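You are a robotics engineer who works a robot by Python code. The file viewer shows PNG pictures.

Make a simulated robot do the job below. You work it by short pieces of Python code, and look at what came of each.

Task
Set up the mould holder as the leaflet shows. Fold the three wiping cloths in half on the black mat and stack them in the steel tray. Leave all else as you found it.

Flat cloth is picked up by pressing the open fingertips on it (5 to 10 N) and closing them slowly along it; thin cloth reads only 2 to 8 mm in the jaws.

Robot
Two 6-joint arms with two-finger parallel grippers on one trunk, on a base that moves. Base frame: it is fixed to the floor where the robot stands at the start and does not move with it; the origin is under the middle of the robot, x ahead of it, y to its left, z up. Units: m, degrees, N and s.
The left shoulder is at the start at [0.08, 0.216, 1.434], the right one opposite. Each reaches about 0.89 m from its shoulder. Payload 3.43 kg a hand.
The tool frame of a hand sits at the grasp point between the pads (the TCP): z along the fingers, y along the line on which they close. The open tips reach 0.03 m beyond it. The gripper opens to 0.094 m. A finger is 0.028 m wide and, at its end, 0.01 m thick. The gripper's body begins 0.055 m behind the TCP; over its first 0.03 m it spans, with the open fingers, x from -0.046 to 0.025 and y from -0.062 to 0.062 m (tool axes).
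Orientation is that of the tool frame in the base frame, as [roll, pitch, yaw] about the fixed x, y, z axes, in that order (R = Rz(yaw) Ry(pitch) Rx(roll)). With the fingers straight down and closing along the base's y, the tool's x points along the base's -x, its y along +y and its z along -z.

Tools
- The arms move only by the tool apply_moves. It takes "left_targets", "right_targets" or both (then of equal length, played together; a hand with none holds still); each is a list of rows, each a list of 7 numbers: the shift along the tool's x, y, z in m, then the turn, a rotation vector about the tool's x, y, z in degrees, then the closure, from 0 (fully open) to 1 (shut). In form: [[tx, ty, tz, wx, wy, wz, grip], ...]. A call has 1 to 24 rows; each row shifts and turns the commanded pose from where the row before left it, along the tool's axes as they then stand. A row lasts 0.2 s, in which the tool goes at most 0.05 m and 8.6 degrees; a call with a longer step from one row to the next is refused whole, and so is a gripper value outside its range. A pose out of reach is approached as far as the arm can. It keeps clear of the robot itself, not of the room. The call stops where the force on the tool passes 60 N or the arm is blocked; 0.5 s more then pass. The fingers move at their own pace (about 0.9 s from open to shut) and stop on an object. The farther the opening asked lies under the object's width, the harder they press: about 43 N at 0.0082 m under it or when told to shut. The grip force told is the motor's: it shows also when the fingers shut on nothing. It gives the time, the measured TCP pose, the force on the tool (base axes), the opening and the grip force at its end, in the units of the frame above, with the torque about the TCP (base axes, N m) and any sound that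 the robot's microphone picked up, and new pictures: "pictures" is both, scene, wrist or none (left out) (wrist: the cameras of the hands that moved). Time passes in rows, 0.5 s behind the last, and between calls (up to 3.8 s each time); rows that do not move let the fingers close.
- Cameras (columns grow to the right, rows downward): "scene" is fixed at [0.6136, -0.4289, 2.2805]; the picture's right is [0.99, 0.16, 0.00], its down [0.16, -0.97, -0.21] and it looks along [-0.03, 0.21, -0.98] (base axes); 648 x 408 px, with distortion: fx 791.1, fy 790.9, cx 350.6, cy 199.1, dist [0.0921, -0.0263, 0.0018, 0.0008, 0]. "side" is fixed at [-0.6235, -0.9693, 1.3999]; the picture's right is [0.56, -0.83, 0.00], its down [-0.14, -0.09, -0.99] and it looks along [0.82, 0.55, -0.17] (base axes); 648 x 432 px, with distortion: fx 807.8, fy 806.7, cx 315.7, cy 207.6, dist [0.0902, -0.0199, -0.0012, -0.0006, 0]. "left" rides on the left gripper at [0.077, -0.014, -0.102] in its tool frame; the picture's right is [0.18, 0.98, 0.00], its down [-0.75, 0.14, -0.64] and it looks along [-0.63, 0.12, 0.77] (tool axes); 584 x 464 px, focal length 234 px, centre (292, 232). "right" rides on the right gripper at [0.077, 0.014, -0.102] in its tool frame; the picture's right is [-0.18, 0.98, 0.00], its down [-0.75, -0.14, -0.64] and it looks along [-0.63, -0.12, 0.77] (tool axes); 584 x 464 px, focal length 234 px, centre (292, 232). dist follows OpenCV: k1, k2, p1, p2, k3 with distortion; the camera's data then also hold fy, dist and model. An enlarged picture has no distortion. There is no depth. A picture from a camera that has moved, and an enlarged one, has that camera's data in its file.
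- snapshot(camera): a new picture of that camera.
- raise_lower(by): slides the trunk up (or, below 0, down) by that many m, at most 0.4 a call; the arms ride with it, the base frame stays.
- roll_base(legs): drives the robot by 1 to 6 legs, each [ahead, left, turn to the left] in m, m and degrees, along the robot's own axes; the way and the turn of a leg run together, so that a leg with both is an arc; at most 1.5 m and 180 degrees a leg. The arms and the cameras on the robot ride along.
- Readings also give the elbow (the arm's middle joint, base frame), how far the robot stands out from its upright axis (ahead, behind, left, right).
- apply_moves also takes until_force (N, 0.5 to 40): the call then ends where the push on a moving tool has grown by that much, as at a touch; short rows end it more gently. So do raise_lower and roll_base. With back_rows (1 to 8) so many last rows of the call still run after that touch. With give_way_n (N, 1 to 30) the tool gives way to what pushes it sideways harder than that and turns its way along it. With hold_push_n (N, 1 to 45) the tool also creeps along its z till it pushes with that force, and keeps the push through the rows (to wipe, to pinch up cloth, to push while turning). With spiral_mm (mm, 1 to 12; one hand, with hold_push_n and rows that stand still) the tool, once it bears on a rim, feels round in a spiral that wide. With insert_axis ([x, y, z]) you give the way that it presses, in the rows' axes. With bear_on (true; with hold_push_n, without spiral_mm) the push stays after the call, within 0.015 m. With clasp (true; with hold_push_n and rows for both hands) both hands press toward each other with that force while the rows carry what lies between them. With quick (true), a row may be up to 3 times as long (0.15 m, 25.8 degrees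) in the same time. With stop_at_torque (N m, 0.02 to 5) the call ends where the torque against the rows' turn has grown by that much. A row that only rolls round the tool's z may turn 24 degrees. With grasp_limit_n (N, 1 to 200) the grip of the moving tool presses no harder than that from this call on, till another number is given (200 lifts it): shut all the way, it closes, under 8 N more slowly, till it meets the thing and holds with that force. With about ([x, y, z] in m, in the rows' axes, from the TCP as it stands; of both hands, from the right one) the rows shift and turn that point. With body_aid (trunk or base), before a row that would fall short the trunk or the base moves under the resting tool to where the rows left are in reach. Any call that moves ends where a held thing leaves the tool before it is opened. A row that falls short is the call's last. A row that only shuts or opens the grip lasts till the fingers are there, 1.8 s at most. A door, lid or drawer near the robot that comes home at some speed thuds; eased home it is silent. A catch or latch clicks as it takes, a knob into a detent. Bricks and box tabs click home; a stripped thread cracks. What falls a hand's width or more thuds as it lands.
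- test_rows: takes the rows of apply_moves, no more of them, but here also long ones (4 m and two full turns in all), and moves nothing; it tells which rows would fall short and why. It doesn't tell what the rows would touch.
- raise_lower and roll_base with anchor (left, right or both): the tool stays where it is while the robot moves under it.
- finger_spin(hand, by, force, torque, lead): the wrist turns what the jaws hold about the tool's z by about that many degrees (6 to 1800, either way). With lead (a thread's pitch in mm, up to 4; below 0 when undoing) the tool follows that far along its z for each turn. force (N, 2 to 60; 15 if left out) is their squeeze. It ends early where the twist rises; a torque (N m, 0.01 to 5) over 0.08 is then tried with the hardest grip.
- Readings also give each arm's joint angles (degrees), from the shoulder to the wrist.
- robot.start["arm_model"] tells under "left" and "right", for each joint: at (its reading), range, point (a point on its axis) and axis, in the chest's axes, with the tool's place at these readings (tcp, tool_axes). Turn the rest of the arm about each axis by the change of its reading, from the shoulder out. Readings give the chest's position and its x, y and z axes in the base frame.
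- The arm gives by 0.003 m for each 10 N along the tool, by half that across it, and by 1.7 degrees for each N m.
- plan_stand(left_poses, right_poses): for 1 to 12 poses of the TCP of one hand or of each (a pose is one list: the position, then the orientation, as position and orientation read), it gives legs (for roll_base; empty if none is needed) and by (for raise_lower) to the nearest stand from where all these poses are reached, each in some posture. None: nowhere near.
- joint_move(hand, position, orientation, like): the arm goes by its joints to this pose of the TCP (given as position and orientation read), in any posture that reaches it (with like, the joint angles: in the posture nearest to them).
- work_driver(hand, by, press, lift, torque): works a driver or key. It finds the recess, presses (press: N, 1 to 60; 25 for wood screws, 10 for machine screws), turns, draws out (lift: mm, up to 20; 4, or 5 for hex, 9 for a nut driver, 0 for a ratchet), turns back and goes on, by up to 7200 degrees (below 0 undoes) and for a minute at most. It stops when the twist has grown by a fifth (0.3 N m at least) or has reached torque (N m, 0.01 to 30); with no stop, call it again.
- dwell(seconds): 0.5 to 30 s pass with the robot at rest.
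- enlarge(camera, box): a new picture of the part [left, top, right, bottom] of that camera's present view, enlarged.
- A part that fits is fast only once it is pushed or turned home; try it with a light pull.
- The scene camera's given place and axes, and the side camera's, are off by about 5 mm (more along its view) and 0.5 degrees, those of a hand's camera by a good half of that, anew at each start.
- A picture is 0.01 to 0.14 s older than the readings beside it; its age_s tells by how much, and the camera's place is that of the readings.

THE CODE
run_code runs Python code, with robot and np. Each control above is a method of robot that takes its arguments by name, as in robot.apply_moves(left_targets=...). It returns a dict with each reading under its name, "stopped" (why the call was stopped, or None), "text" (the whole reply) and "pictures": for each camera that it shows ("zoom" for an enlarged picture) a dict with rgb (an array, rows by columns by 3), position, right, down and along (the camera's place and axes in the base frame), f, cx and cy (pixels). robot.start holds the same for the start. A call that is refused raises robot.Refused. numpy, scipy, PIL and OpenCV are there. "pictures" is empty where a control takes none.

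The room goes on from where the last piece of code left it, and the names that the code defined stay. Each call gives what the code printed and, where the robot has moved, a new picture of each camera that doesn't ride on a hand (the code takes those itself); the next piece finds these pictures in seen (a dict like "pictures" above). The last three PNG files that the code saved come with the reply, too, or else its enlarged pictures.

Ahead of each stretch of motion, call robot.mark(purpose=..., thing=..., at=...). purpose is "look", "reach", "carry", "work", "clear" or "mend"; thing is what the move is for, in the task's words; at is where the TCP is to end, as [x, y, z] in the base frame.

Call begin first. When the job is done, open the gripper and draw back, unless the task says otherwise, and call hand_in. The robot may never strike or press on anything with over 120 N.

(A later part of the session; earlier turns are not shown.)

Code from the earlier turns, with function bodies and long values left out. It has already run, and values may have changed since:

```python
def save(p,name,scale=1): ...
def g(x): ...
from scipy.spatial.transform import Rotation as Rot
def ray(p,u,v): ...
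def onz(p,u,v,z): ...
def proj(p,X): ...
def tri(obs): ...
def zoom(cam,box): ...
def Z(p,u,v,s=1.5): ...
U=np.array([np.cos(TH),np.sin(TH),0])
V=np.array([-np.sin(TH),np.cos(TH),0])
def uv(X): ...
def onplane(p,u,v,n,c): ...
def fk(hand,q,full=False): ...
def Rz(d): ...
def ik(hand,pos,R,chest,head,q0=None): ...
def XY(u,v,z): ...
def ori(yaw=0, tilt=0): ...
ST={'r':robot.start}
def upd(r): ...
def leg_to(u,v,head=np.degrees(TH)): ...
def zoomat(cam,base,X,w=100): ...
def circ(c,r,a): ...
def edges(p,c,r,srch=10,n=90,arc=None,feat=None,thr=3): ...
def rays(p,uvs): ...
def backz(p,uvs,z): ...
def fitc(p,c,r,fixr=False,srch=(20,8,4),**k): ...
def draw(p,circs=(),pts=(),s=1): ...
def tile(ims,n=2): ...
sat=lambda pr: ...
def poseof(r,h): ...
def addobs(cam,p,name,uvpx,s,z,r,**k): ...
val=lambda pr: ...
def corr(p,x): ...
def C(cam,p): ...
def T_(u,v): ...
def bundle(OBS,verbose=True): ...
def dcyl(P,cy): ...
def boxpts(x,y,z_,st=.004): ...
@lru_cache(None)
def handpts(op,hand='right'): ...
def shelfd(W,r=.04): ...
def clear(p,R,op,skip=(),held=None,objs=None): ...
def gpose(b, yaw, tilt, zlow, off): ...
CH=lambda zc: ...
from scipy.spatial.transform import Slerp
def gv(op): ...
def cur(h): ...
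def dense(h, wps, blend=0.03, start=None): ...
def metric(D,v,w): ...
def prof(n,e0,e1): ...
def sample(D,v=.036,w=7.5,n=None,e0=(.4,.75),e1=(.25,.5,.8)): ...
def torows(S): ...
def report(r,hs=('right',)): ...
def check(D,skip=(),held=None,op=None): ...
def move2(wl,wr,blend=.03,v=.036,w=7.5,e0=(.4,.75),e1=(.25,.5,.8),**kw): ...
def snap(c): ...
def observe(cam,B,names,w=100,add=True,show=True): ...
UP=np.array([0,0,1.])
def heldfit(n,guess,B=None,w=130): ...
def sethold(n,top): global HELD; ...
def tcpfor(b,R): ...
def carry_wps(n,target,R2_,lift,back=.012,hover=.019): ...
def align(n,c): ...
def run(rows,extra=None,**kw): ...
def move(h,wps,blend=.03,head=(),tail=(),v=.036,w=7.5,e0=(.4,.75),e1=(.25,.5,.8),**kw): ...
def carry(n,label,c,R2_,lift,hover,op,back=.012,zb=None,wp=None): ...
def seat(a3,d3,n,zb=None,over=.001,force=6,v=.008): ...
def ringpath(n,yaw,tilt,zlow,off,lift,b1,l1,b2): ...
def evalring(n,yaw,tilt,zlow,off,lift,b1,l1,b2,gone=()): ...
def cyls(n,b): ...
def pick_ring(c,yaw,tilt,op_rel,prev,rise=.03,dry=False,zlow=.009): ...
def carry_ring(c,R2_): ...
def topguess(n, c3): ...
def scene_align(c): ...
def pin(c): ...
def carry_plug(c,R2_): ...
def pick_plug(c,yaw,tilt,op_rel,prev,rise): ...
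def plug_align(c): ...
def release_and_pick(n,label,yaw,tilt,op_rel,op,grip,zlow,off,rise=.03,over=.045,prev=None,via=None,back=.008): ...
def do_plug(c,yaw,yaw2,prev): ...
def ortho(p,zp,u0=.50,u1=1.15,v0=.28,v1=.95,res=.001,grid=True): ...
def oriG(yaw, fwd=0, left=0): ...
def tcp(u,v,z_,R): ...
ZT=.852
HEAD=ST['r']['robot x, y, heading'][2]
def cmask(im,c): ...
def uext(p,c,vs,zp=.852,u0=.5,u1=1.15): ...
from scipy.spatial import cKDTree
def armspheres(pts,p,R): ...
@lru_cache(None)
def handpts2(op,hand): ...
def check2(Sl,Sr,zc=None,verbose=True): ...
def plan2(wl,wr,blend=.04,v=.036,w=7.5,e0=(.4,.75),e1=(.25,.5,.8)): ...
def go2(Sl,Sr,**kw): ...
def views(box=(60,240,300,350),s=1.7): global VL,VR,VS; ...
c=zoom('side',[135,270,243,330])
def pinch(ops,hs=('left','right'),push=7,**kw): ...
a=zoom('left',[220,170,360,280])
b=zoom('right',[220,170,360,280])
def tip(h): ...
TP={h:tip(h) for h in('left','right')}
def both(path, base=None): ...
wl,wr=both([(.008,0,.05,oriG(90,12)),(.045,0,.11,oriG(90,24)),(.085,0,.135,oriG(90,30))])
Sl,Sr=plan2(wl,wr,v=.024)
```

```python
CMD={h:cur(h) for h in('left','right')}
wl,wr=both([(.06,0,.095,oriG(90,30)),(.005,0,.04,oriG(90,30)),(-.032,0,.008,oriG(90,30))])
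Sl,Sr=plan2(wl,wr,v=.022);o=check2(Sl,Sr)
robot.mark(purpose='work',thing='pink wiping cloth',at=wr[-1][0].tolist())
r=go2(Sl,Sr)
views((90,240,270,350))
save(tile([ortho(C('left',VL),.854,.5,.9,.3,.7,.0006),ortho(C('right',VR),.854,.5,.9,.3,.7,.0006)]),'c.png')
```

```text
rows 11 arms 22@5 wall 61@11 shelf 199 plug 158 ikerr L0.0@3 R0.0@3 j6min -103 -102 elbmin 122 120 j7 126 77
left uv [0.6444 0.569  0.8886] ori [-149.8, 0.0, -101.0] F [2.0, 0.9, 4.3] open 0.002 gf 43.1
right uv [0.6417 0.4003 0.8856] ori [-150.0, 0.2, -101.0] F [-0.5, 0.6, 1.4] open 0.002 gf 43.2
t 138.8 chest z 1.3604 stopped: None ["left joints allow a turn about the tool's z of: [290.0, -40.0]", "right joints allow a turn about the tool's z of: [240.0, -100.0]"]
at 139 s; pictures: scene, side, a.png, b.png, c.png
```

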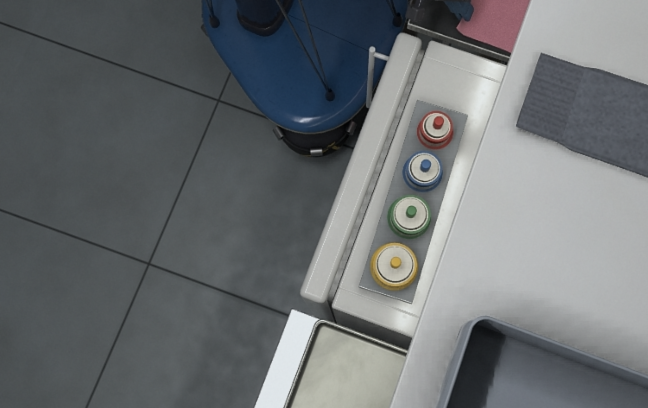

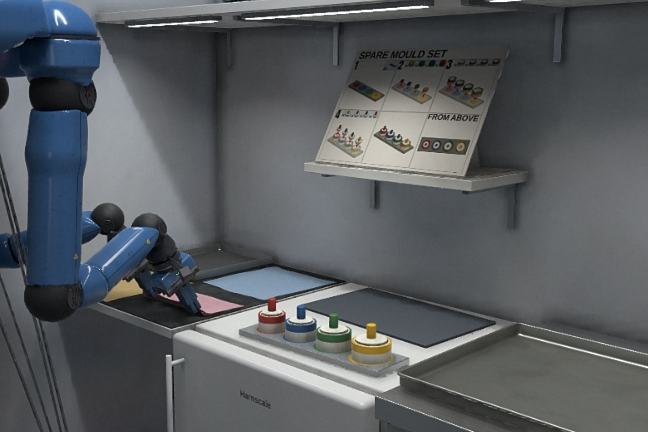

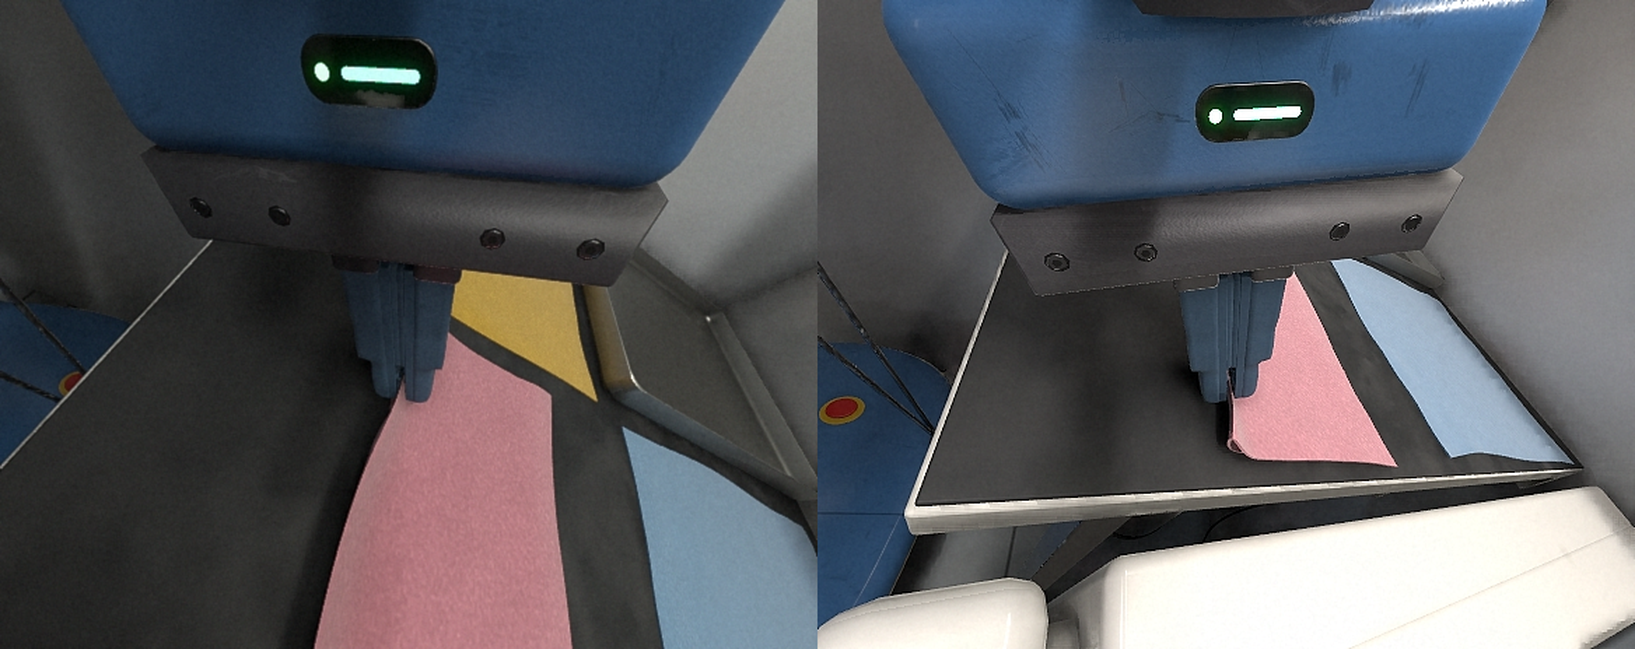

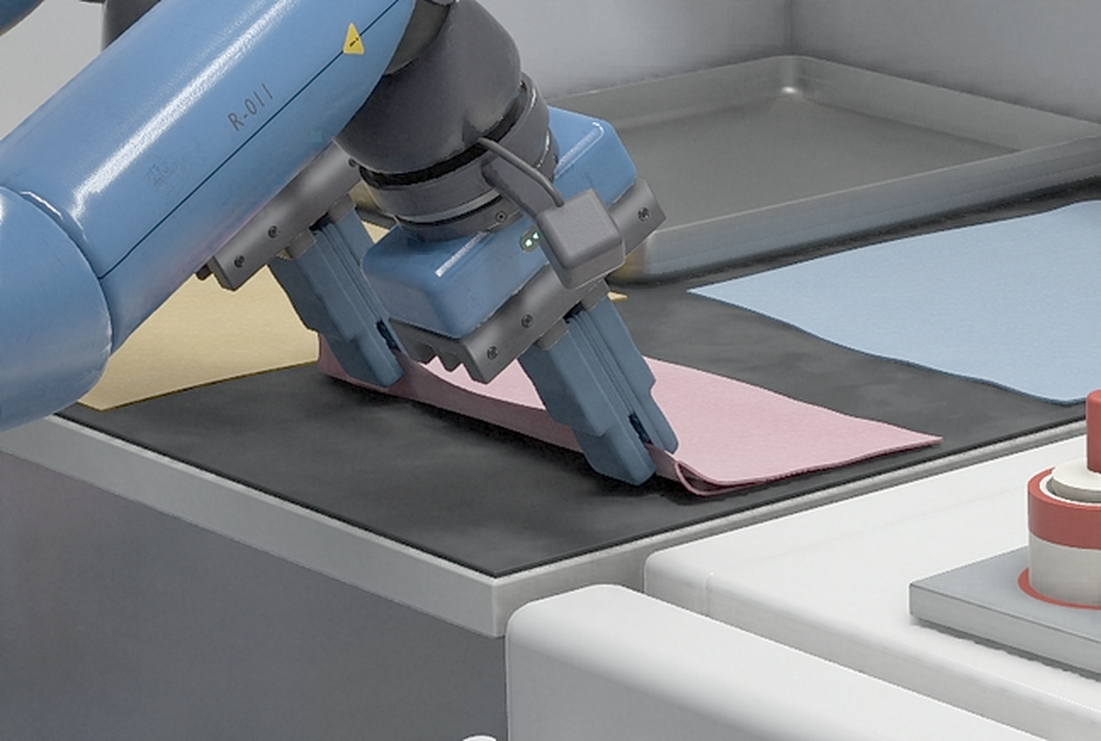

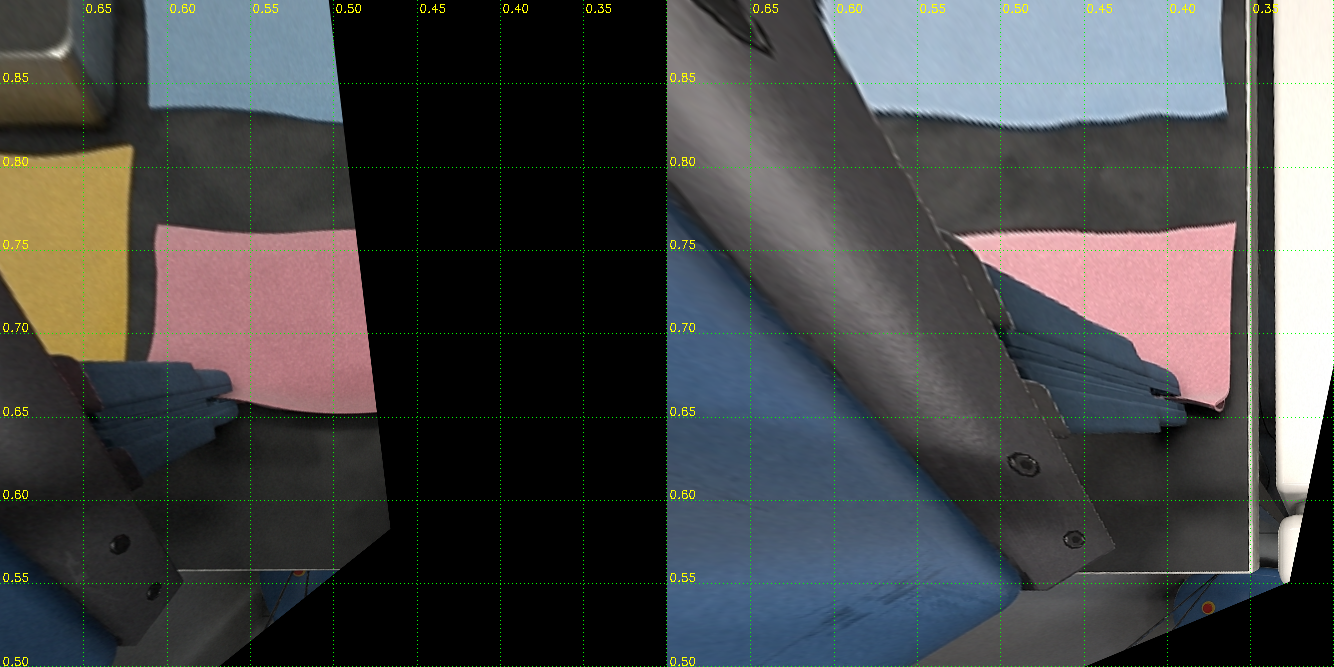

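```python
def frame(phi):
    a=np.radians(phi);return np.sin(a)*U+np.cos(a)*V, np.cos(a)*U-np.sin(a)*V   # crease direction (right to left hand), normal
def oriC(phi,tn,tc):
    c,n=frame(phi);z_=-UP+np.tan(np.radians(tn))*n+np.tan(np.radians(tc))*c;z_/=np.linalg.norm(z_)
    y=-n-z_*(-n@z_);y/=np.linalg.norm(y);return np.stack([np.cross(y,z_),y,z_],1)
print(np.abs(oriC(0,30,0)-oriG(90,30)).max(),np.abs(oriC(90,0,30)-oriG(0,30)).max())
from scipy.interpolate import PchipInterpolator
def keypath(keys,L,v=.03,w=7.,e0=(.4,.75),e1=(.3,.55,.8),grip=1.):
    # keys: u,v,height,phi,tnL,tcL,tnR,tcR of the crease's middle
    K=np.array(keys,float);d=np.r_[0,np.cumsum(np.linalg.norm(np.diff(K[:,:3],axis=0),axis=1)+np.abs(np.diff(K[:,3]))*.0008+1e-3)]
    F=PchipInterpolator(d,K)(np.linspace(0,d[-1],300));Ds=[]
    for sg,i in((1,4),(-1,6)):
        Rs=np.array([oriC(f[3],f[i],f[i+1]) for f in F]);P=np.array([XY(f[0],f[1],ZT+f[2])+sg*L/2*frame(f[3])[0]-R[:,2]*.03 for f,R in zip(F,Rs)])
        Ds.append([P,Rs])
    out=[]
    for D,h in zip(Ds,('left','right')):
        p0,R0_=CMD[h];k=np.clip(1-np.arange(300)/90,0,1)[:,None];e=p0-D[0][0];er=Rot.from_matrix(R0_@D[1][0].T).as_rotvec()
        if np.linalg.norm(e)<.02: D[0]=D[0]+k*e;D[1]=(Rot.from_rotvec(k*er)*Rot.from_matrix(D[1])).as_matrix()
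        else: print('start differs',h,e)
        out.append((D[0],Rot.from_matrix(D[1]),np.full(300,grip)))
    dm=np.maximum(np.diff(metric(out[0],v,w)),np.diff(metric(out[1],v,w)));m=np.r_[0,np.cumsum(dm)];n=1
    while prof(n,e0,e1).sum()<m[-1]: n+=1
    t=np.r_[0,np.cumsum(prof(n,e0,e1))];t=np.clip(t/t[-1]*m[-1],0,m[-1])
    return [(np.stack([np.interp(t,m,P[:,k]) for k in range(3)],1),Slerp(m,R)(t).as_matrix(),np.interp(t,m,Gq)) for P,R,Gq in out]
RIM=np.vstack([np.array([XY(u_,v_,.875) for u_ in np.arange(.827,1.11,.004)]) for v_ in(.634,.879)]+[np.array([XY(u_,v_,.875) for v_ in np.arange(.634,.88,.004)]) for u_ in(.828,1.109)])
def rimcheck(Sl,Sr):
    t=cKDTree(RIM);o=[]
    for h,S in(('left',Sl),('right',Sr)):
        Ps=[handpts2(round(.094*(1-S[2][i]),2),h)@S[1][i].T+S[0][i] for i in range(len(S[0]))]
        o.append('%s rim %.0f low %.1f'%(h,min(t.query(P)[0].min() for P in Ps)*1e3,(Ps[-1][:,2].min()-ZT)*1e3))
    print(o)
LL=.169
def traykeys(start,zf,tc=19):
    return [start,(.72,.49,.085,0,33,0,33,0),(.80,.53,.15,12,33,6,31,6),(.885,.66,.16,52,12,24,2,26),(.969,.835,.145,90,-12,tc+5,-25,tc+6),
            (.969,.815,zf+.095,90,-16,tc+2,-26,tc+2),(.969,.757,zf+.04,90,-18,tc,-26,tc),(.969,.715,zf+.009,90,-18,tc,-26,tc)]
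for zc in(1.30,1.27):
    Sl,Sr=keypath(traykeys((.658,.485,.009,0,30,0,30,0),.002),LL);o=check2(Sl,Sr,zc);rimcheck(Sl,Sr)
print(np.round(o))
```

```text
1.1102230246251565e-16 2.220446049250313e-16
rows 31 arms -64@24 wall 2@23 shelf 220 plug 158 ikerr L0.0@7 R0.2@11 j6min -111 -115 elbmin 19 33 j7 122 75
['left rim 40 low 2.5', 'right rim 30 low 1.0']
rows 31 arms -68@24 wall 2@23 shelf 220 plug 158 ikerr L3.5@8 R14.1@11 j6min -115 -115 elbmin 33 38 j7 120 76
['left rim 40 low 2.5', 'right rim 30 low 1.0']
[[   0.   22.   83.  341.  158.    0.    0. -101.  -98.  135.  135.  120.  -71.]
 [   1.   22.   89.  332.  159.    0.    0. -102.  -99.  136.  136.  119.  -72.]
 [   2.   22.   97.  317.  163.    0.    0. -104. -102.  137.  136.  117.  -73.]
 [   3.   22.   97.  295.  168.    0.    0. -107. -105.  137.  136.  114.  -75.]
 [   4.   22.   97.  272.  175.    0.    0. -110. -108.  136.  134.  111.  -76.]
 [   5.   22.   97.  252.  185.    0.    0. -113. -111.  135.  132.  107.  -76.]
 [   6.   22.   97.  237.  201.    0.    0. -115. -114.  133.  130.  102.  -74.]
 [   7.   22.   97.  227.  220.    3.    3. -115. -115.  131.  127.   96.  -70.]
 [   8.   21.   97.  221.  239.    4.    7. -115. -115.  129.  124.   90.  -65.]
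 [   9.   21.   97.  220.  259.    0.    8. -115. -115.  125.  120.   83.  -58.]
 [  10.   20.   97.  221.  277.    0.   12. -115. -115.  120.  117.   75.  -50.]
 [  11.   18.   97.  223.  292.    1.   14. -115. -115.  116.  114.   67.  -42.]
 [  12.   16.   97.  228.  308.    0.   14. -115. -115.  111.  111.   60.  -34.]
 [  13.   15.   97.  235.  326.    0.   10. -114. -115.  107.  108.   53.  -25.]
 [  14.   12.   97.  246.  348.    0.    2. -113. -115.  102.  105.   45.  -17.]
 [  15.   13.   97.  259.  377.    0.    0. -111. -113.   97.  101.   38.   -9.]
 [  16.    1.   97.  275.  408.    0.    0. -110. -110.   92.   95.   32.   -2.]
 [  17.  -12.   86.  289.  439.    0.    0. -108. -107.   87.   90.   26.    5.]
 [  18.  -22.   70.  296.  470.    0.    0. -106. -103.   83.   84.   20.   10.]
 [  19.  -25.   55.  288.  494.    0.    0. -104.  -99.   78.   77.   15.   16.]
 [  20.  -39.   40.  281.  518.    0.    0. -102.  -94.   74.   71.    9.   21.]
 [  21.  -44.   26.  274.  543.    0.    0.  -99.  -88.   70.   63.    4.   27.]
 [  22.  -51.   13.  266.  567.    0.    0.  -96.  -82.   66.   54.   -1.   32.]
 [  23.  -63.    2.  259.  591.    0.    0.  -93.  -73.   61.   42.   -5.   36.]
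 [  24.  -68.   12.  252.  585.    0.    0.  -90.  -70.   58.   38.   -4.   36.]
 [  25.  -64.   27.  246.  568.    0.    0.  -87.  -69.   54.   38.   -2.   35.]
 [  26.  -60.   44.  243.  546.    0.    0.  -85.  -69.   50.   41.    1.   33.]
 [  27.  -53.   42.  241.  521.    0.    0.  -83.  -71.   46.   45.    4.   32.]
 [  28.  -47.   42.  241.  496.    0.    0.  -80.  -72.   42.   50.    7.   30.]
 [  29.  -40.   42.  241.  476.    0.    0.  -78.  -72.   38.   53.   10.   29.]
 [  30.  -34.   42.  241.  462.    0.    0.  -76.  -72.   35.   55.   12.   28.]
 [  31.  -30.   42.  241.  454.    0.    0.  -75.  -72.   33.   56.   13.   27.]]
at 139 s; pictures: none, as the robot has not moved
```

```python
def traytail(zf,tc=21,ve=.693):
    return [(.969,ve+.112,zf+.135,90,4,tc+3,-33,tc+6),(.969,ve+.098,zf+.095,90,3,tc+1,-33,tc+2),(.969,ve+.042,zf+.04,90,0,tc,-32,tc),(.969,ve,zf+.009,90,-3,tc,-31,tc)]
def traykeys(start,zf,tc=21):
    return [start,(.72,.49,.08,0,33,0,33,0),(.805,.53,.145,12,33,6,28,10),(.885,.65,.155,50,24,20,-2,32)]+traytail(zf,tc)
for zc in(1.31,1.295):
    Sl,Sr=keypath(traykeys((.658,.485,.009,0,30,0,30,0),.002),LL);o=check2(Sl,Sr,zc);rimcheck(Sl,Sr)
print(np.round(o))
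```

```text
rows 30 arms -2@22 wall 11@23 shelf 199 plug 158 ikerr L0.0@0 R0.0@5 j6min -108 -112 elbmin 35 49 j7 123 74
['left rim 41 low 5.0', 'right rim 29 low -0.3']
rows 30 arms -5@22 wall 11@23 shelf 199 plug 158 ikerr L0.0@7 R0.0@6 j6min -111 -114 elbmin 39 51 j7 122 75
['left rim 41 low 5.0', 'right rim 29 low -0.3']
[[   0.   22.   75.  341.  158.    0.    0.  -96.  -93.  132.  132.  122.  -70.]
 [   1.   22.   80.  333.  159.    0.    0.  -97.  -94.  133.  133.  121.  -71.]
 [   2.   22.   91.  317.  162.    0.    0.  -99.  -96.  134.  133.  119.  -72.]
 [   3.   22.   97.  295.  167.    0.    0. -102.  -99.  134.  133.  116.  -73.]
 [   4.   22.   97.  272.  173.    0.    0. -104. -102.  134.  132.  113.  -75.]
 [   5.   23.   97.  250.  182.    0.    0. -107. -106.  133.  130.  109.  -75.]
 [   6.   24.   97.  233.  196.    0.    0. -109. -109.  131.  128.  104.  -72.]
 [   7.   25.   97.  219.  212.    0.    0. -110. -111.  129.  125.   98.  -68.]
 [   8.   27.   97.  208.  229.    0.    0. -111. -113.  126.  122.   91.  -63.]
 [   9.   28.   97.  202.  245.    0.    0. -109. -114.  123.  118.   84.  -56.]
 [  10.   30.   97.  199.  260.    0.    0. -109. -114.  120.  115.   77.  -48.]
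 [  11.   31.   97.  200.  271.    0.    0. -108. -114.  116.  113.   70.  -41.]
 [  12.   33.   97.  203.  285.    0.    0. -107. -113.  113.  111.   63.  -33.]
 [  13.   34.   97.  210.  301.    0.    0. -106. -111.  109.  109.   56.  -25.]
 [  14.   36.   97.  219.  324.    0.    0. -105. -107.  104.  107.   48.  -18.]
 [  15.   36.   97.  232.  352.    0.    0. -104. -104.   99.  103.   40.  -10.]
 [  16.   35.   88.  247.  382.    0.    0. -103. -101.   94.   99.   33.   -4.]
 [  17.   33.   72.  264.  412.    0.    0. -102.  -98.   88.   94.   26.    2.]
 [  18.   28.   58.  279.  441.    0.    0. -100.  -95.   83.   88.   19.    8.]
 [  19.   15.   45.  289.  471.    0.    0.  -99.  -90.   77.   83.   13.   14.]
 [  20.    5.   33.  281.  494.    0.    0.  -97.  -86.   72.   77.    7.   19.]
 [  21.    0.   22.  273.  518.    0.    0.  -94.  -80.   66.   70.    1.   24.]
 [  22.   -5.   12.  265.  540.    0.    0.  -92.  -74.   61.   62.   -5.   29.]
 [  23.   -5.   11.  254.  546.    0.    0.  -88.  -69.   57.   54.   -8.   31.]
 [  24.    5.   22.  248.  529.    0.    0.  -85.  -68.   53.   51.   -7.   29.]
 [  25.   13.   41.  245.  508.    0.    0.  -83.  -67.   51.   52.   -5.   28.]
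 [  26.   11.   47.  243.  485.    0.    0.  -80.  -68.   48.   54.   -3.   26.]
 [  27.   11.   47.  243.  461.    0.    0.  -77.  -68.   46.   56.   -0.   24.]
 [  28.   12.   47.  243.  443.    0.    0.  -75.  -68.   43.   58.    2.   23.]
 [  29.   11.   47.  244.  430.    0.    0.  -73.  -68.   41.   59.    4.   22.]
 [  30.   11.   47.  244.  423.    0.    0.  -72.  -68.   39.   59.    5.   21.]]
at 139 s; pictures: none, as the robot has not moved
```

```python
RIMT=cKDTree(RIM)
def evalkey(k,L,zc,op=0.):
    ch=np.array(ST['r']['chest position'],float);ch[2]=zc;A={}
    for h,sg,i in(('left',1,4),('right',-1,6)):
        R=oriC(k[3],k[i],k[i+1]);p=XY(k[0],k[1],ZT+k[2])+sg*L/2*frame(k[3])[0]-R[:,2]*.03
        q,e,pts=ik(h,p,R,ch,HEAD);A[h]=(handpts2(op,h)@R.T+p,*armspheres(pts,p,R),e,q)
    (Pl,Cl,rl,el,ql),(Pr,Cr,rr,er,qr)=A['left'],A['right'];tl,tr=cKDTree(Pl),cKDTree(Pr)
    d=[tl.query(Pr)[0].min(),(tl.query(Cr)[0]-rr).min(),(tr.query(Cl)[0]-rl).min(),(np.linalg.norm(Cl[:,None]-Cr[None],axis=2)-rl[:,None]-rr[None]).min()]
    wall=min(.882-(Pl@V).max(),.882-(Cl@V+rl).max());rim=RIMT.query(np.vstack([Pl,Pr]))[0].min()
    return np.round(np.r_[d,wall,rim,el,er]*1e3),round(ql[3]),round(qr[3])
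print('hand-hand, Lhand-Rarm, Rhand-Larm, arm-arm, wall, rim, ik')
for zc in(1.31,1.36):
  for tcL in ((22,) if zc<1.33 else (31,)):
    for tnL,tnR,tcR in[(3,-33,22),(3,-40,22),(3,-40,30),(10,-36,26),(10,-42,26),(16,-36,22)]:
        print(zc,tcL,tnL,tnR,tcR,evalkey((.969,.785,.10,90,tnL,tcL,tnR,tcR),LL,zc),evalkey((.969,.688,.012,90,tnL,tcL,tnR,tcR),LL,zc))
```

```text
hand-hand, Lhand-Rarm, Rhand-Larm, arm-arm, wall, rim, ik
1.31 22 3 -33 22 (array([13., 62., 10., 16., 29., 79.,  0.,  0.]), 52, 50) (array([13., 62., 45., 55., 97., 24.,  0.,  0.]), 39, 59)
1.31 22 3 -40 22 (array([22., 69., 27., 37., 29., 79.,  0.,  0.]), 52, 52) (array([22., 69., 61., 76., 97., 18.,  0.,  0.]), 39, 58)
1.31 22 3 -40 30 (array([28., 78., 22., 32., 29., 79.,  0.,  0.]), 52, 59) (array([28., 78., 63., 77., 97., 17.,  0.,  0.]), 39, 64)
1.31 22 10 -36 26 (array([34., 81., 29., 39., 17., 79.,  0.,  0.]), 49, 55) (array([34., 81., 66., 81., 97., 21.,  0.,  0.]), 38, 62)
1.31 22 10 -42 26 (array([41., 88., 39., 57., 17., 78.,  0.,  0.]), 49, 56) (array([41., 88., 74., 98., 97., 16.,  0.,  0.]), 38, 61)
1.31 22 16 -36 22 (array([37., 89., 42., 56., -5., 79.,  0.,  0.]), 46, 52) (array([37., 89., 74., 95., 86., 21.,  0.,  0.]), 35, 59)
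1.36 31 3 -33 22 (array([14., 60.,  8., 17., 30., 79.,  0.,  0.]), 58, 42) (array([14., 60., 36., 48., 97., 24.,  0.,  0.]), 42, 48)
1.36 31 3 -40 22 (array([16., 66., 25., 37., 30., 79.,  0.,  0.]), 58, 43) (array([16., 66., 48., 67., 97., 18.,  0.,  0.]), 42, 47)
1.36 31 3 -40 30 (array([25., 72., 20., 33., 30., 79.,  0.,  0.]), 58, 51) (array([25., 72., 54., 70., 97., 17.,  0.,  0.]), 42, 54)
1.36 31 10 -36 26 (array([25., 77., 28., 40., 19., 79.,  0.,  0.]), 56, 47) (array([25., 77., 55., 74., 97., 21.,  0.,  0.]), 41, 52)
1.36 31 10 -42 26 (array([28., 82., 36., 57., 19., 78.,  0.,  0.]), 56, 48) (array([28., 82., 63., 90., 97., 16.,  0.,  0.]), 41, 50)
1.36 31 16 -36 22 (array([27., 85., 37., 56., -1., 79.,  0.,  0.]), 53, 43) (array([27., 85., 62., 88., 89., 21.,  0.,  0.]), 38, 48)
at 139 s; pictures: none, as the robot has not moved
```

```python
VE=.688
def topkey(zf,dz=0): return (.969,VE+.106,zf+.135+dz,90,9,24,-38,26)
def laykeys(zf): return [topkey(zf),(.969,VE+.094,zf+.096,90,9,23,-38,24),(.969,VE+.04,zf+.042,90,5,22,-37,23),(.969,VE,zf+.013,90,-2,22,-35,22)]
keys=[(.658,.485,.009,0,30,0,30,0),(.72,.487,.085,0,31,0,31,0),(.805,.53,.165,12,33,6,28,10),(.885,.645,.19,50,25,20,-6,32),topkey(.002,.05)]
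Sl,Sr=keypath(keys,LL,v=.033,w=7.6);o=check2(Sl,Sr);rimcheck(Sl,Sr)
rl,rr=torows(Sl),torows(Sr);print(len(rl))
print(robot.test_rows(left_targets=rl[:24],right_targets=rr[:24])['text'])
assert o[:,1].min()>14 and o[:,2].min()>10 and o[:,5:7].max()<1
robot.mark(purpose='carry',thing='pink wiping cloth',at=(Sr[0][-1]-UP*.05).tolist())
r=go2(Sl,Sr)
views((110,150,330,310))
```

```text
rows 22 arms 18@20 wall 10@22 shelf 197 plug 158 ikerr L0.0@19 R0.0@5 j6min -102 -109 elbmin 56 58 j7 126 74
['left rim 125 low 179.2', 'right rim 156 low 173.7']
22
every row is in reach
left uv [1.0406 0.7994 1.0644] ori [-172.0, 23.5, 168.9] F [-4.7, 2.0, -0.2] open 0.002 gf 42.9
right uv [0.8747 0.7764 1.0625] ori [144.8, 26.1, 168.8] F [3.6, -0.8, 0.9] open 0.002 gf 42.9
t 143.6 chest z 1.3602 stopped: None ["left joints allow a turn about the tool's z of: [160.0, -180.0]", "right joints allow a turn about the tool's z of: [10.0, -200.0]"]
at 145 s; pictures: scene, side, a.png, b.png
```

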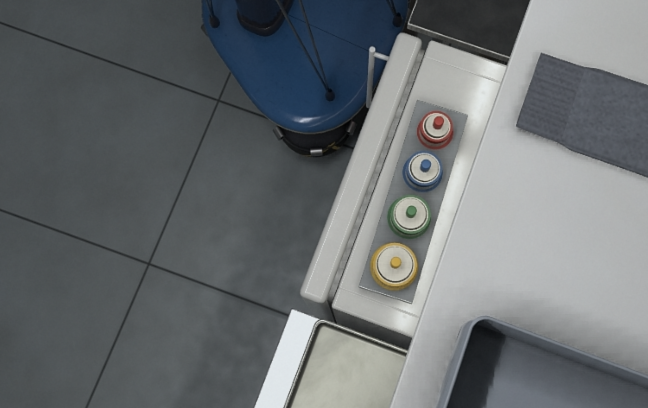

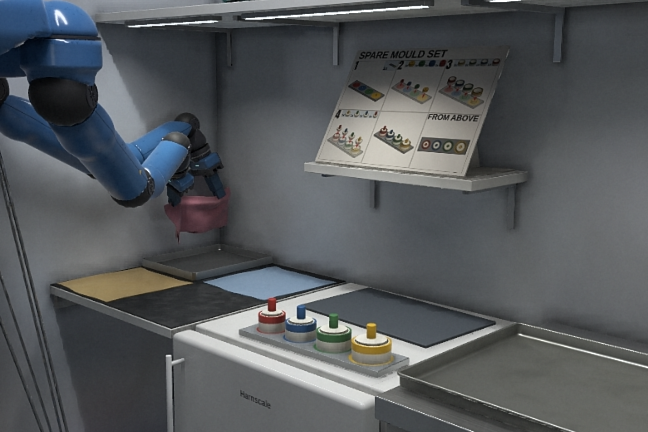

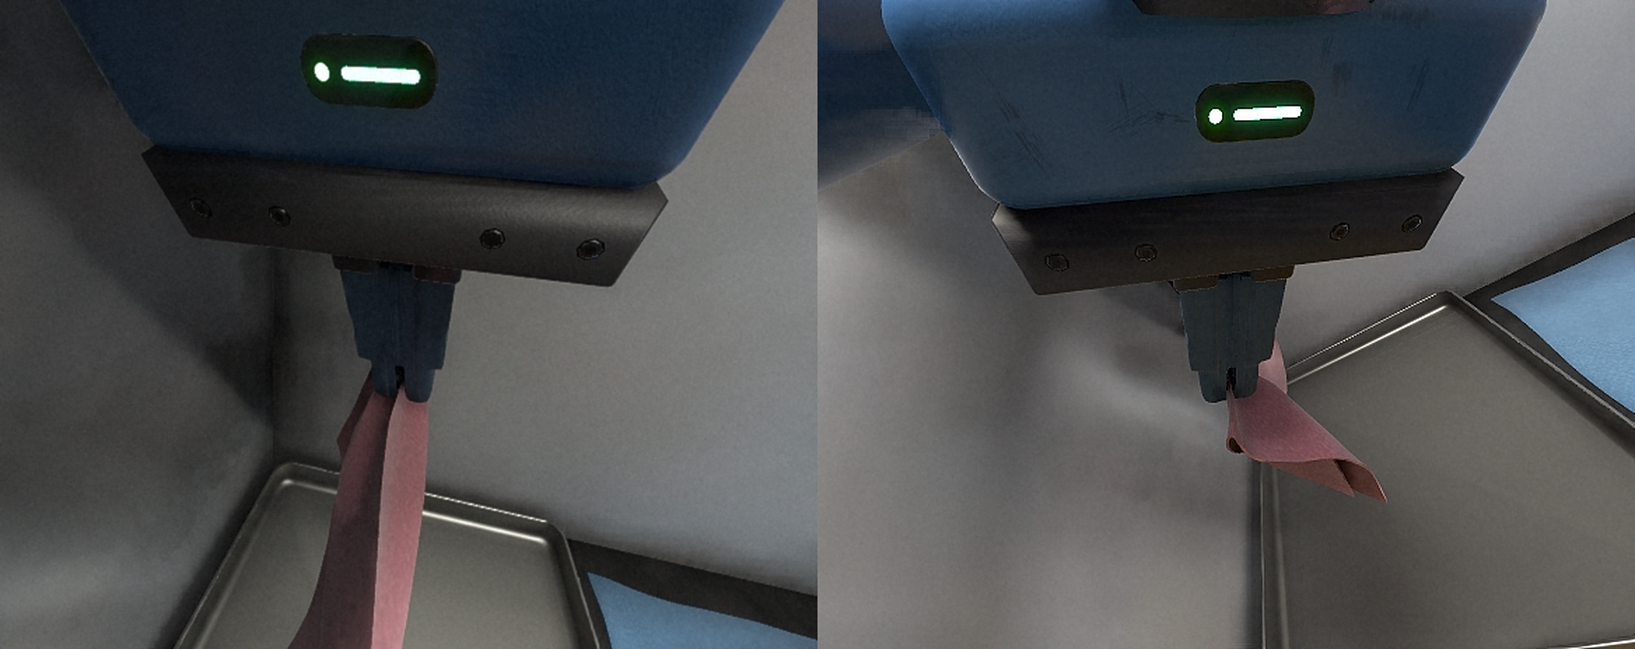

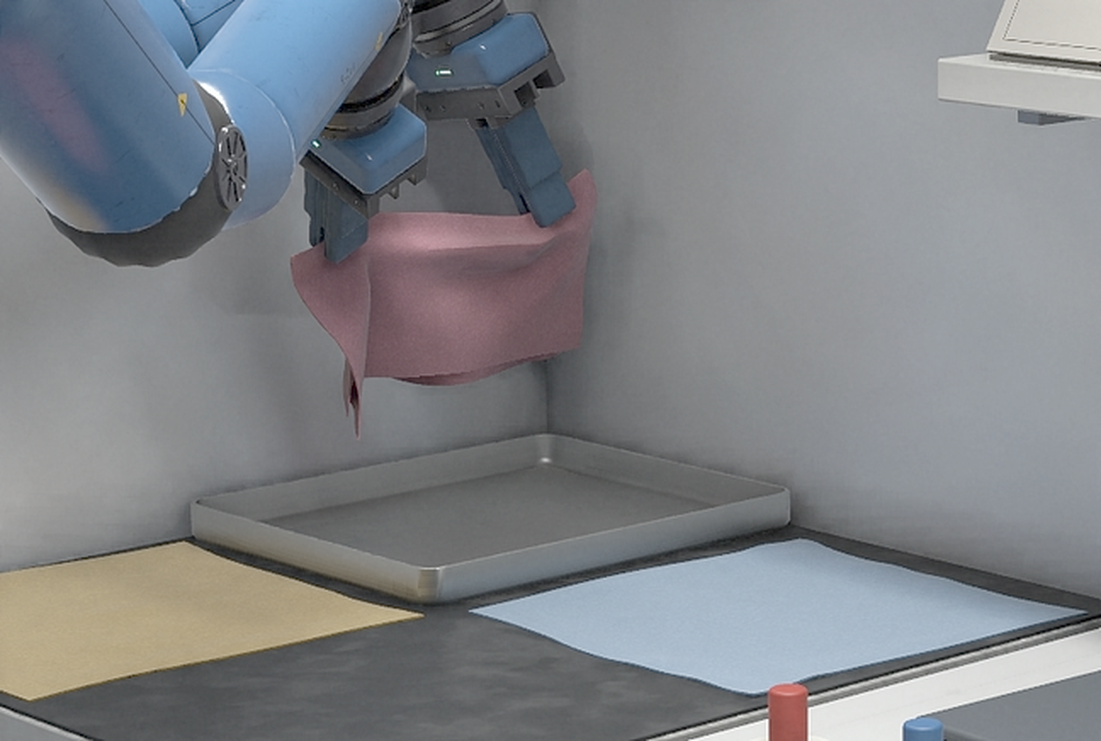

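```python
print('hand-hand, Lhand-Rarm, Rhand-Larm, arm-arm, wall, rim, ik')
for zc in(1.25,1.21):
    for tnL,tcL,tnR,tcR in[(9,15,-38,6),(9,12,-38,6),(9,10,-40,2),(12,12,-42,2),(12,14,-42,6)]:
        print(zc,tnL,tcL,tnR,tcR,evalkey((.969,.785,.125,90,tnL,tcL,tnR,tcR),LL,zc),evalkey((.969,.688,.014,90,tnL-4,tcL,tnR,tcR),LL,zc))
print(tip('left'),tip('right'))
```

```text
hand-hand, Lhand-Rarm, Rhand-Larm, arm-arm, wall, rim, ik
1.25 9 15 -38 6 (array([ 24.,  69.,  27.,  48.,  18., 102.,   0.,   0.]), 43, 41) (array([22., 59., 63., 74., 96., 23.,  0.,  0.]), 35, 52)
1.25 9 12 -38 6 (array([ 32.,  72.,  38.,  53.,  18., 102.,   0.,   0.]), 34, 41) (array([24., 63., 74., 85., 96., 23.,  0.,  0.]), 23, 52)
1.25 9 10 -40 2 (array([ 29.,  74.,  53.,  68.,  18., 102.,   0.,   0.]), 26, 35) (array([28., 65., 86., 98., 96., 22.,  3.,  0.]), 12, 47)
1.25 12 12 -42 2 (array([ 26.,  82.,  50.,  75.,   7., 102.,   0.,   0.]), 32, 37) (array([ 25.,  73.,  85., 103.,  96.,  21.,   0.,   0.]), 22, 47)
1.25 12 14 -42 6 (array([ 29.,  84.,  41.,  69.,   7., 101.,   0.,   0.]), 39, 44) (array([27., 75., 76., 96., 96., 20.,  0.,  0.]), 32, 52)
1.21 9 15 -38 6 (array([ 24.,  69.,  16.,  44.,  18., 102.,   0.,   0.]), 44, 44) (array([22., 59., 51., 66., 96., 23.,  0.,  0.]), 42, 57)
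1.21 9 12 -38 6 (array([ 32.,  72.,  27.,  47.,  18., 102.,   0.,   0.]), 36, 44) (array([24., 63., 61., 73., 96., 23.,  0.,  0.]), 33, 57)
1.21 9 10 -40 2 (array([ 29.,  74.,  41.,  60.,  18., 102.,   0.,   0.]), 28, 38) (array([28., 65., 75., 86., 96., 22.,  0.,  0.]), 23, 53)
1.21 12 12 -42 2 (array([ 26.,  82.,  39.,  69.,   7., 102.,   0.,   0.]), 34, 40) (array([25., 73., 72., 92., 96., 21.,  0.,  0.]), 33, 53)
1.21 12 14 -42 6 (array([ 29.,  84.,  32.,  63.,   7., 101.,   0.,   0.]), 40, 47) (array([27., 75., 65., 87., 96., 20.,  0.,  0.]), 39, 58)
[1.0524 0.7952 1.0372] [0.8856 0.7936 1.0405]
at 145 s; pictures: none, as the robot has not moved
```

```python
CMD={h:cur(h) for h in('left','right')}
LL=.166
k0=(.969,.794,.187,90,9,24,-38,26);k1=(.969,.787,.18,90,9,12,-40,3)
for zc in(1.36,1.30,1.235): print(evalkey(k1,LL,zc))
Sl,Sr=keypath([k0,k1],LL,w=6);o=check2(Sl,Sr)
assert o[:,1].min()>14 and o[:,5:7].max()<1 and min(evalkey(k1,LL,1.235)[0][:5])>12
robot.mark(purpose='carry',thing='pink wiping cloth',at=Sr[0][-1].tolist())
r=go2(Sl,Sr)
r=upd(robot.raise_lower(by=-.125,anchor='both'));report(r,('left','right'));CMD={h:cur(h) for h in('left','right')}
views((110,150,330,310));print(tip('left'),tip('right'))
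```

```text
(array([ 24.,  71.,  60.,  72.,  16., 154.,   0.,   0.]), 30, 24)
(array([ 24.,  71.,  38.,  59.,  16., 154.,   0.,   0.]), 36, 36)
(array([ 24.,  71.,  23.,  51.,  16., 154.,   0.,   0.]), 36, 40)
rows 7 arms 17@0 wall 9@0 shelf 196 plug 547 ikerr L0.0@2 R0.0@6 j6min -89 -71 elbmin 30 24 j7 9 27
left uv [1.0465 0.7908 1.061 ] ori [-171.0, 12.5, 169.3] F [1.6, 1.6, -0.8] open 0.002 gf 43.4
right uv [0.8842 0.7678 1.054 ] ori [140.0, 2.9, 169.1] F [-0.2, -0.1, 1.7] open 0.002 gf 43.3
t 146.6 chest z 1.3602 stopped: None ["left joints allow a turn about the tool's z of: [160.0, -180.0]", "right joints allow a turn about the tool's z of: [150.0, -190.0]"]
left uv [1.0463 0.7908 1.0618] ori [-171.0, 12.5, 169.3] F [-0.5, 0.3, 0.2] open 0.002 gf 42.5
right uv [0.8839 0.7674 1.0538] ori [140.0, 2.9, 169.1] F [-0.5, 0.1, 1.7] open 0.002 gf 43.6
t 149.4 chest z 1.2378 stopped: None []
[1.0528 0.7861 1.0329] [0.8851 0.7866 1.0308]
at 150 s; pictures: scene, side, a.png, b.png
```

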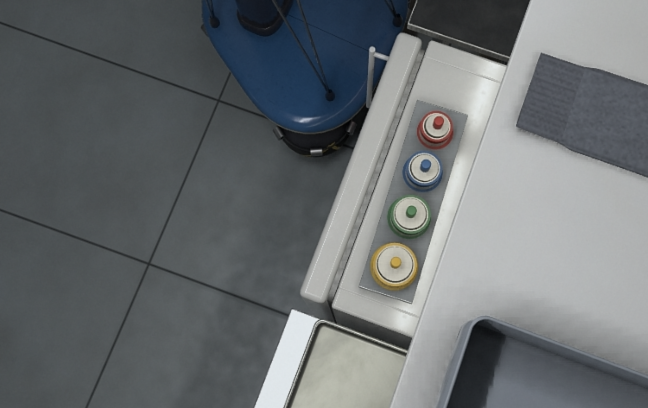

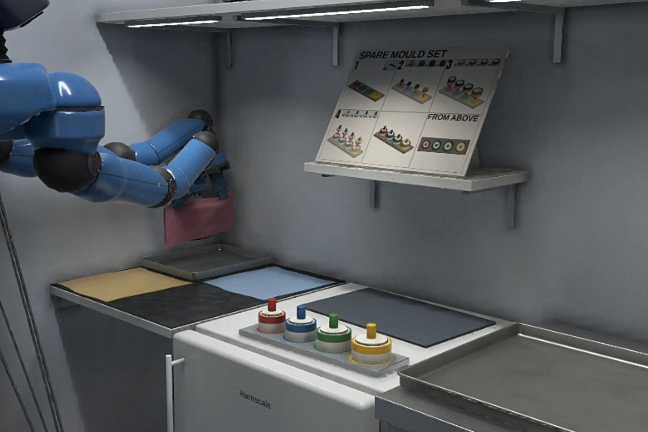

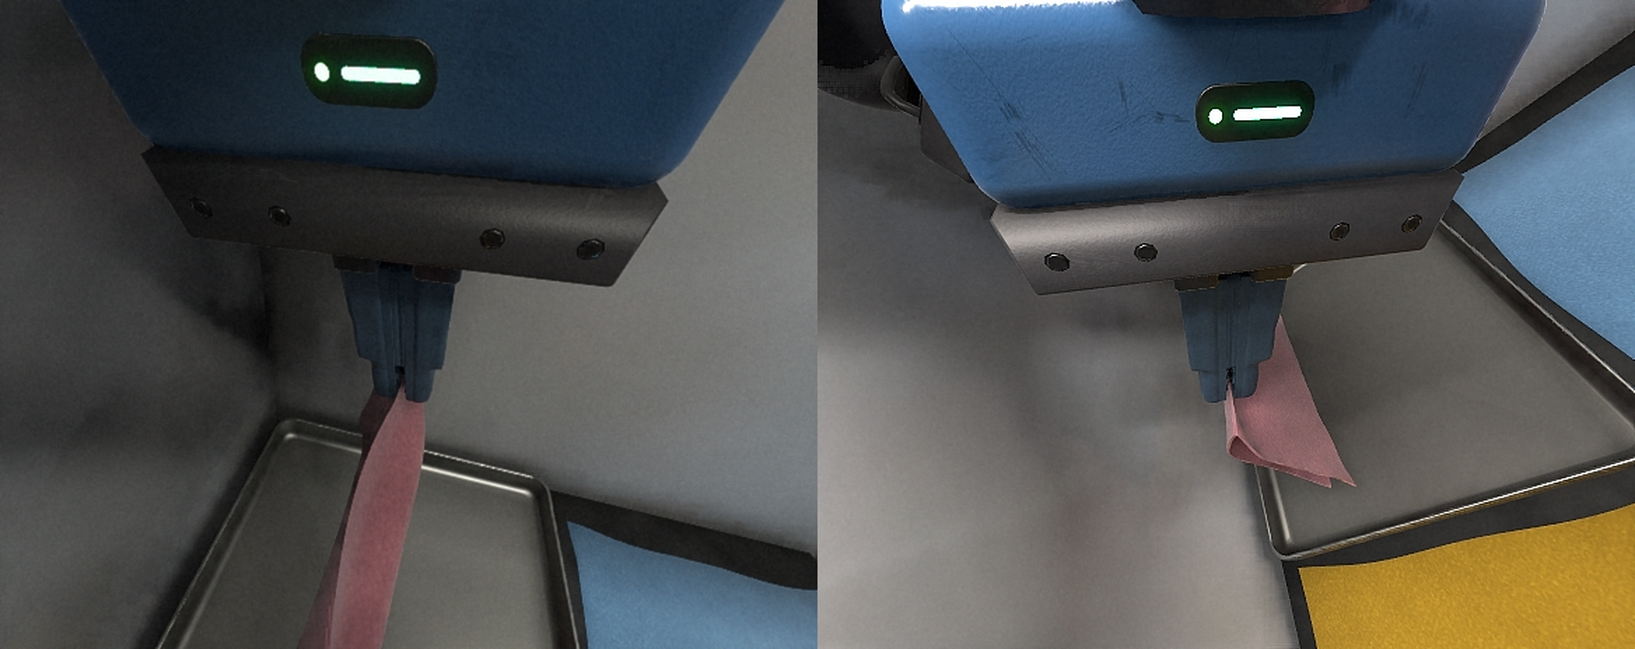

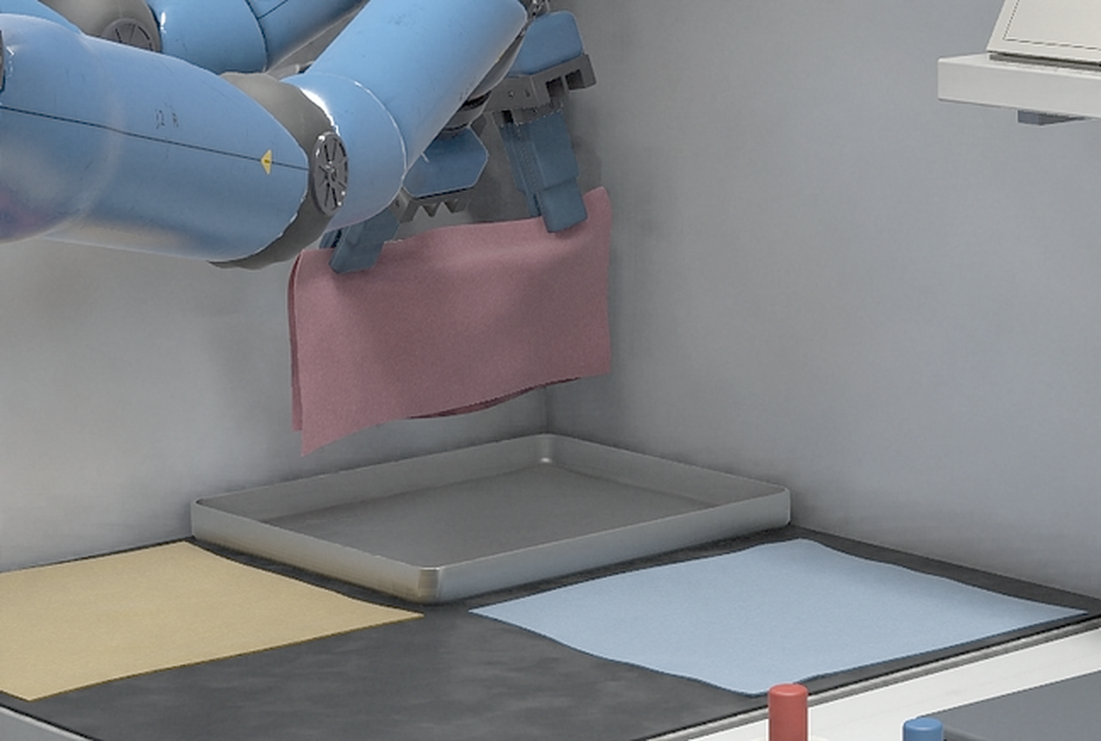

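```python
def HV(cam,x,y):
    if cam=='right': x-=817.6
    B=VL if cam=='left' else VR
    return (C(cam,B),583-((x+.5)/1.4-.5),463-((y+.5)/1.4-.5))
def SV(x,y): return Z(C('side',VS),x,y,1.7)
X,e=tri([SV(303,455),HV('right',1355,486)]);print('near bottom',uv(X),e)
X,e=tri([SV(295,430),HV('right',1331,487)]);print('near bottom 2',uv(X),e)
print('near top',uv(onplane(*SV(300,251),V,.775)))
print('far bottom',[uv(onplane(*SV(611,372),V,v_)) for v_ in(.78,.79)],'far top',uv(onplane(*SV(604,188),V,.79)))
print('rim near',uv(onz(*HV('right',1280,560),.875)),uv(onz(*HV('right',1600,468),.875)),'rim far',uv(onz(*HV('left',285,419),.875)),uv(onz(*HV('left',545,477),.875)))
def laykeys(start,zf,uc=.969): return [start,(uc,VE+.099,zf+.125,90,9,12,-40,3),(uc,VE+.088,zf+.094,90,9,12,-40,3),(uc,VE+.036,zf+.042,90,6,12,-38,2),(uc,VE-.004,zf+.012,90,0,12,-36,1)]
Sl,Sr=keypath(laykeys(k1,.002),LL,v=.022);o=check2(Sl,Sr);rimcheck(Sl,Sr)
```

```text
near bottom [0.8479 0.7834 0.915 ] [0.00041455278098173967, 0.00041455278098205154]
near bottom 2 [0.8489 0.793  0.9288] [0.000786686036714139, 0.0007866860367140797]
near top [0.845  0.775  1.0412]
far bottom [array([1.0861, 0.78  , 0.9336]), array([1.0942, 0.79  , 0.931 ])] far top [1.091  0.79   1.0524]
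rim near [0.8256 0.8732 0.875 ] [0.8273 0.6697 0.875 ] rim far [1.1102 0.877  0.875 ] [1.117  0.6354 0.875 ]
rows 12 arms 11@12 wall 16@3 shelf 190 plug 418 ikerr L0.0@4 R0.0@8 j6min -100 -85 elbmin 28 36 j7 7 34
['left rim 37 low 10.9', 'right rim 22 low 6.1']
at 150 s; pictures: none, as the robot has not moved
```

```python
def laykeys(start,zf,uc=.969): return [start,(uc,VE+.099,zf+.135,90,9,12,-40,3),(uc,VE+.084,zf+.098,90,9,12,-40,3),(uc,VE+.034,zf+.044,90,7,12,-39,2),(uc,VE-.006,zf+.011,90,3,12,-38,2)]
Sl,Sr=keypath(laykeys(k1,.002),LL,v=.022);o=check2(Sl,Sr);rimcheck(Sl,Sr)
assert o[:,1].min()>15
robot.mark(purpose='carry',thing='pink wiping cloth',at=Sr[0][-1].tolist())
r=go2(Sl,Sr)
views((130,215,280,310));print(tip('left'),tip('right'))
```

```text
rows 12 arms 18@11 wall 16@3 shelf 193 plug 412 ikerr L0.0@8 R0.0@7 j6min -100 -85 elbmin 28 37 j7 7 34
['left rim 35 low 9.2', 'right rim 19 low 4.5']
left uv [1.045  0.6834 0.8938] ori [-177.0, 12.1, 168.9] F [-0.5, 1.5, 1.0] open 0.002 gf 42.9
right uv [0.8854 0.664  0.8889] ori [141.9, 2.0, 168.9] F [-0.1, 1.1, 2.6] open 0.002 gf 43.0
t 153.0 chest z 1.2378 stopped: None ["left joints allow a turn about the tool's z of: [170.0, -170.0]", "right joints allow a turn about the tool's z of: [150.0, -190.0]"]
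[1.0513 0.6818 0.8645] [0.8862 0.6825 0.8653]
at 153 s; pictures: scene, side, a.png, b.png
```

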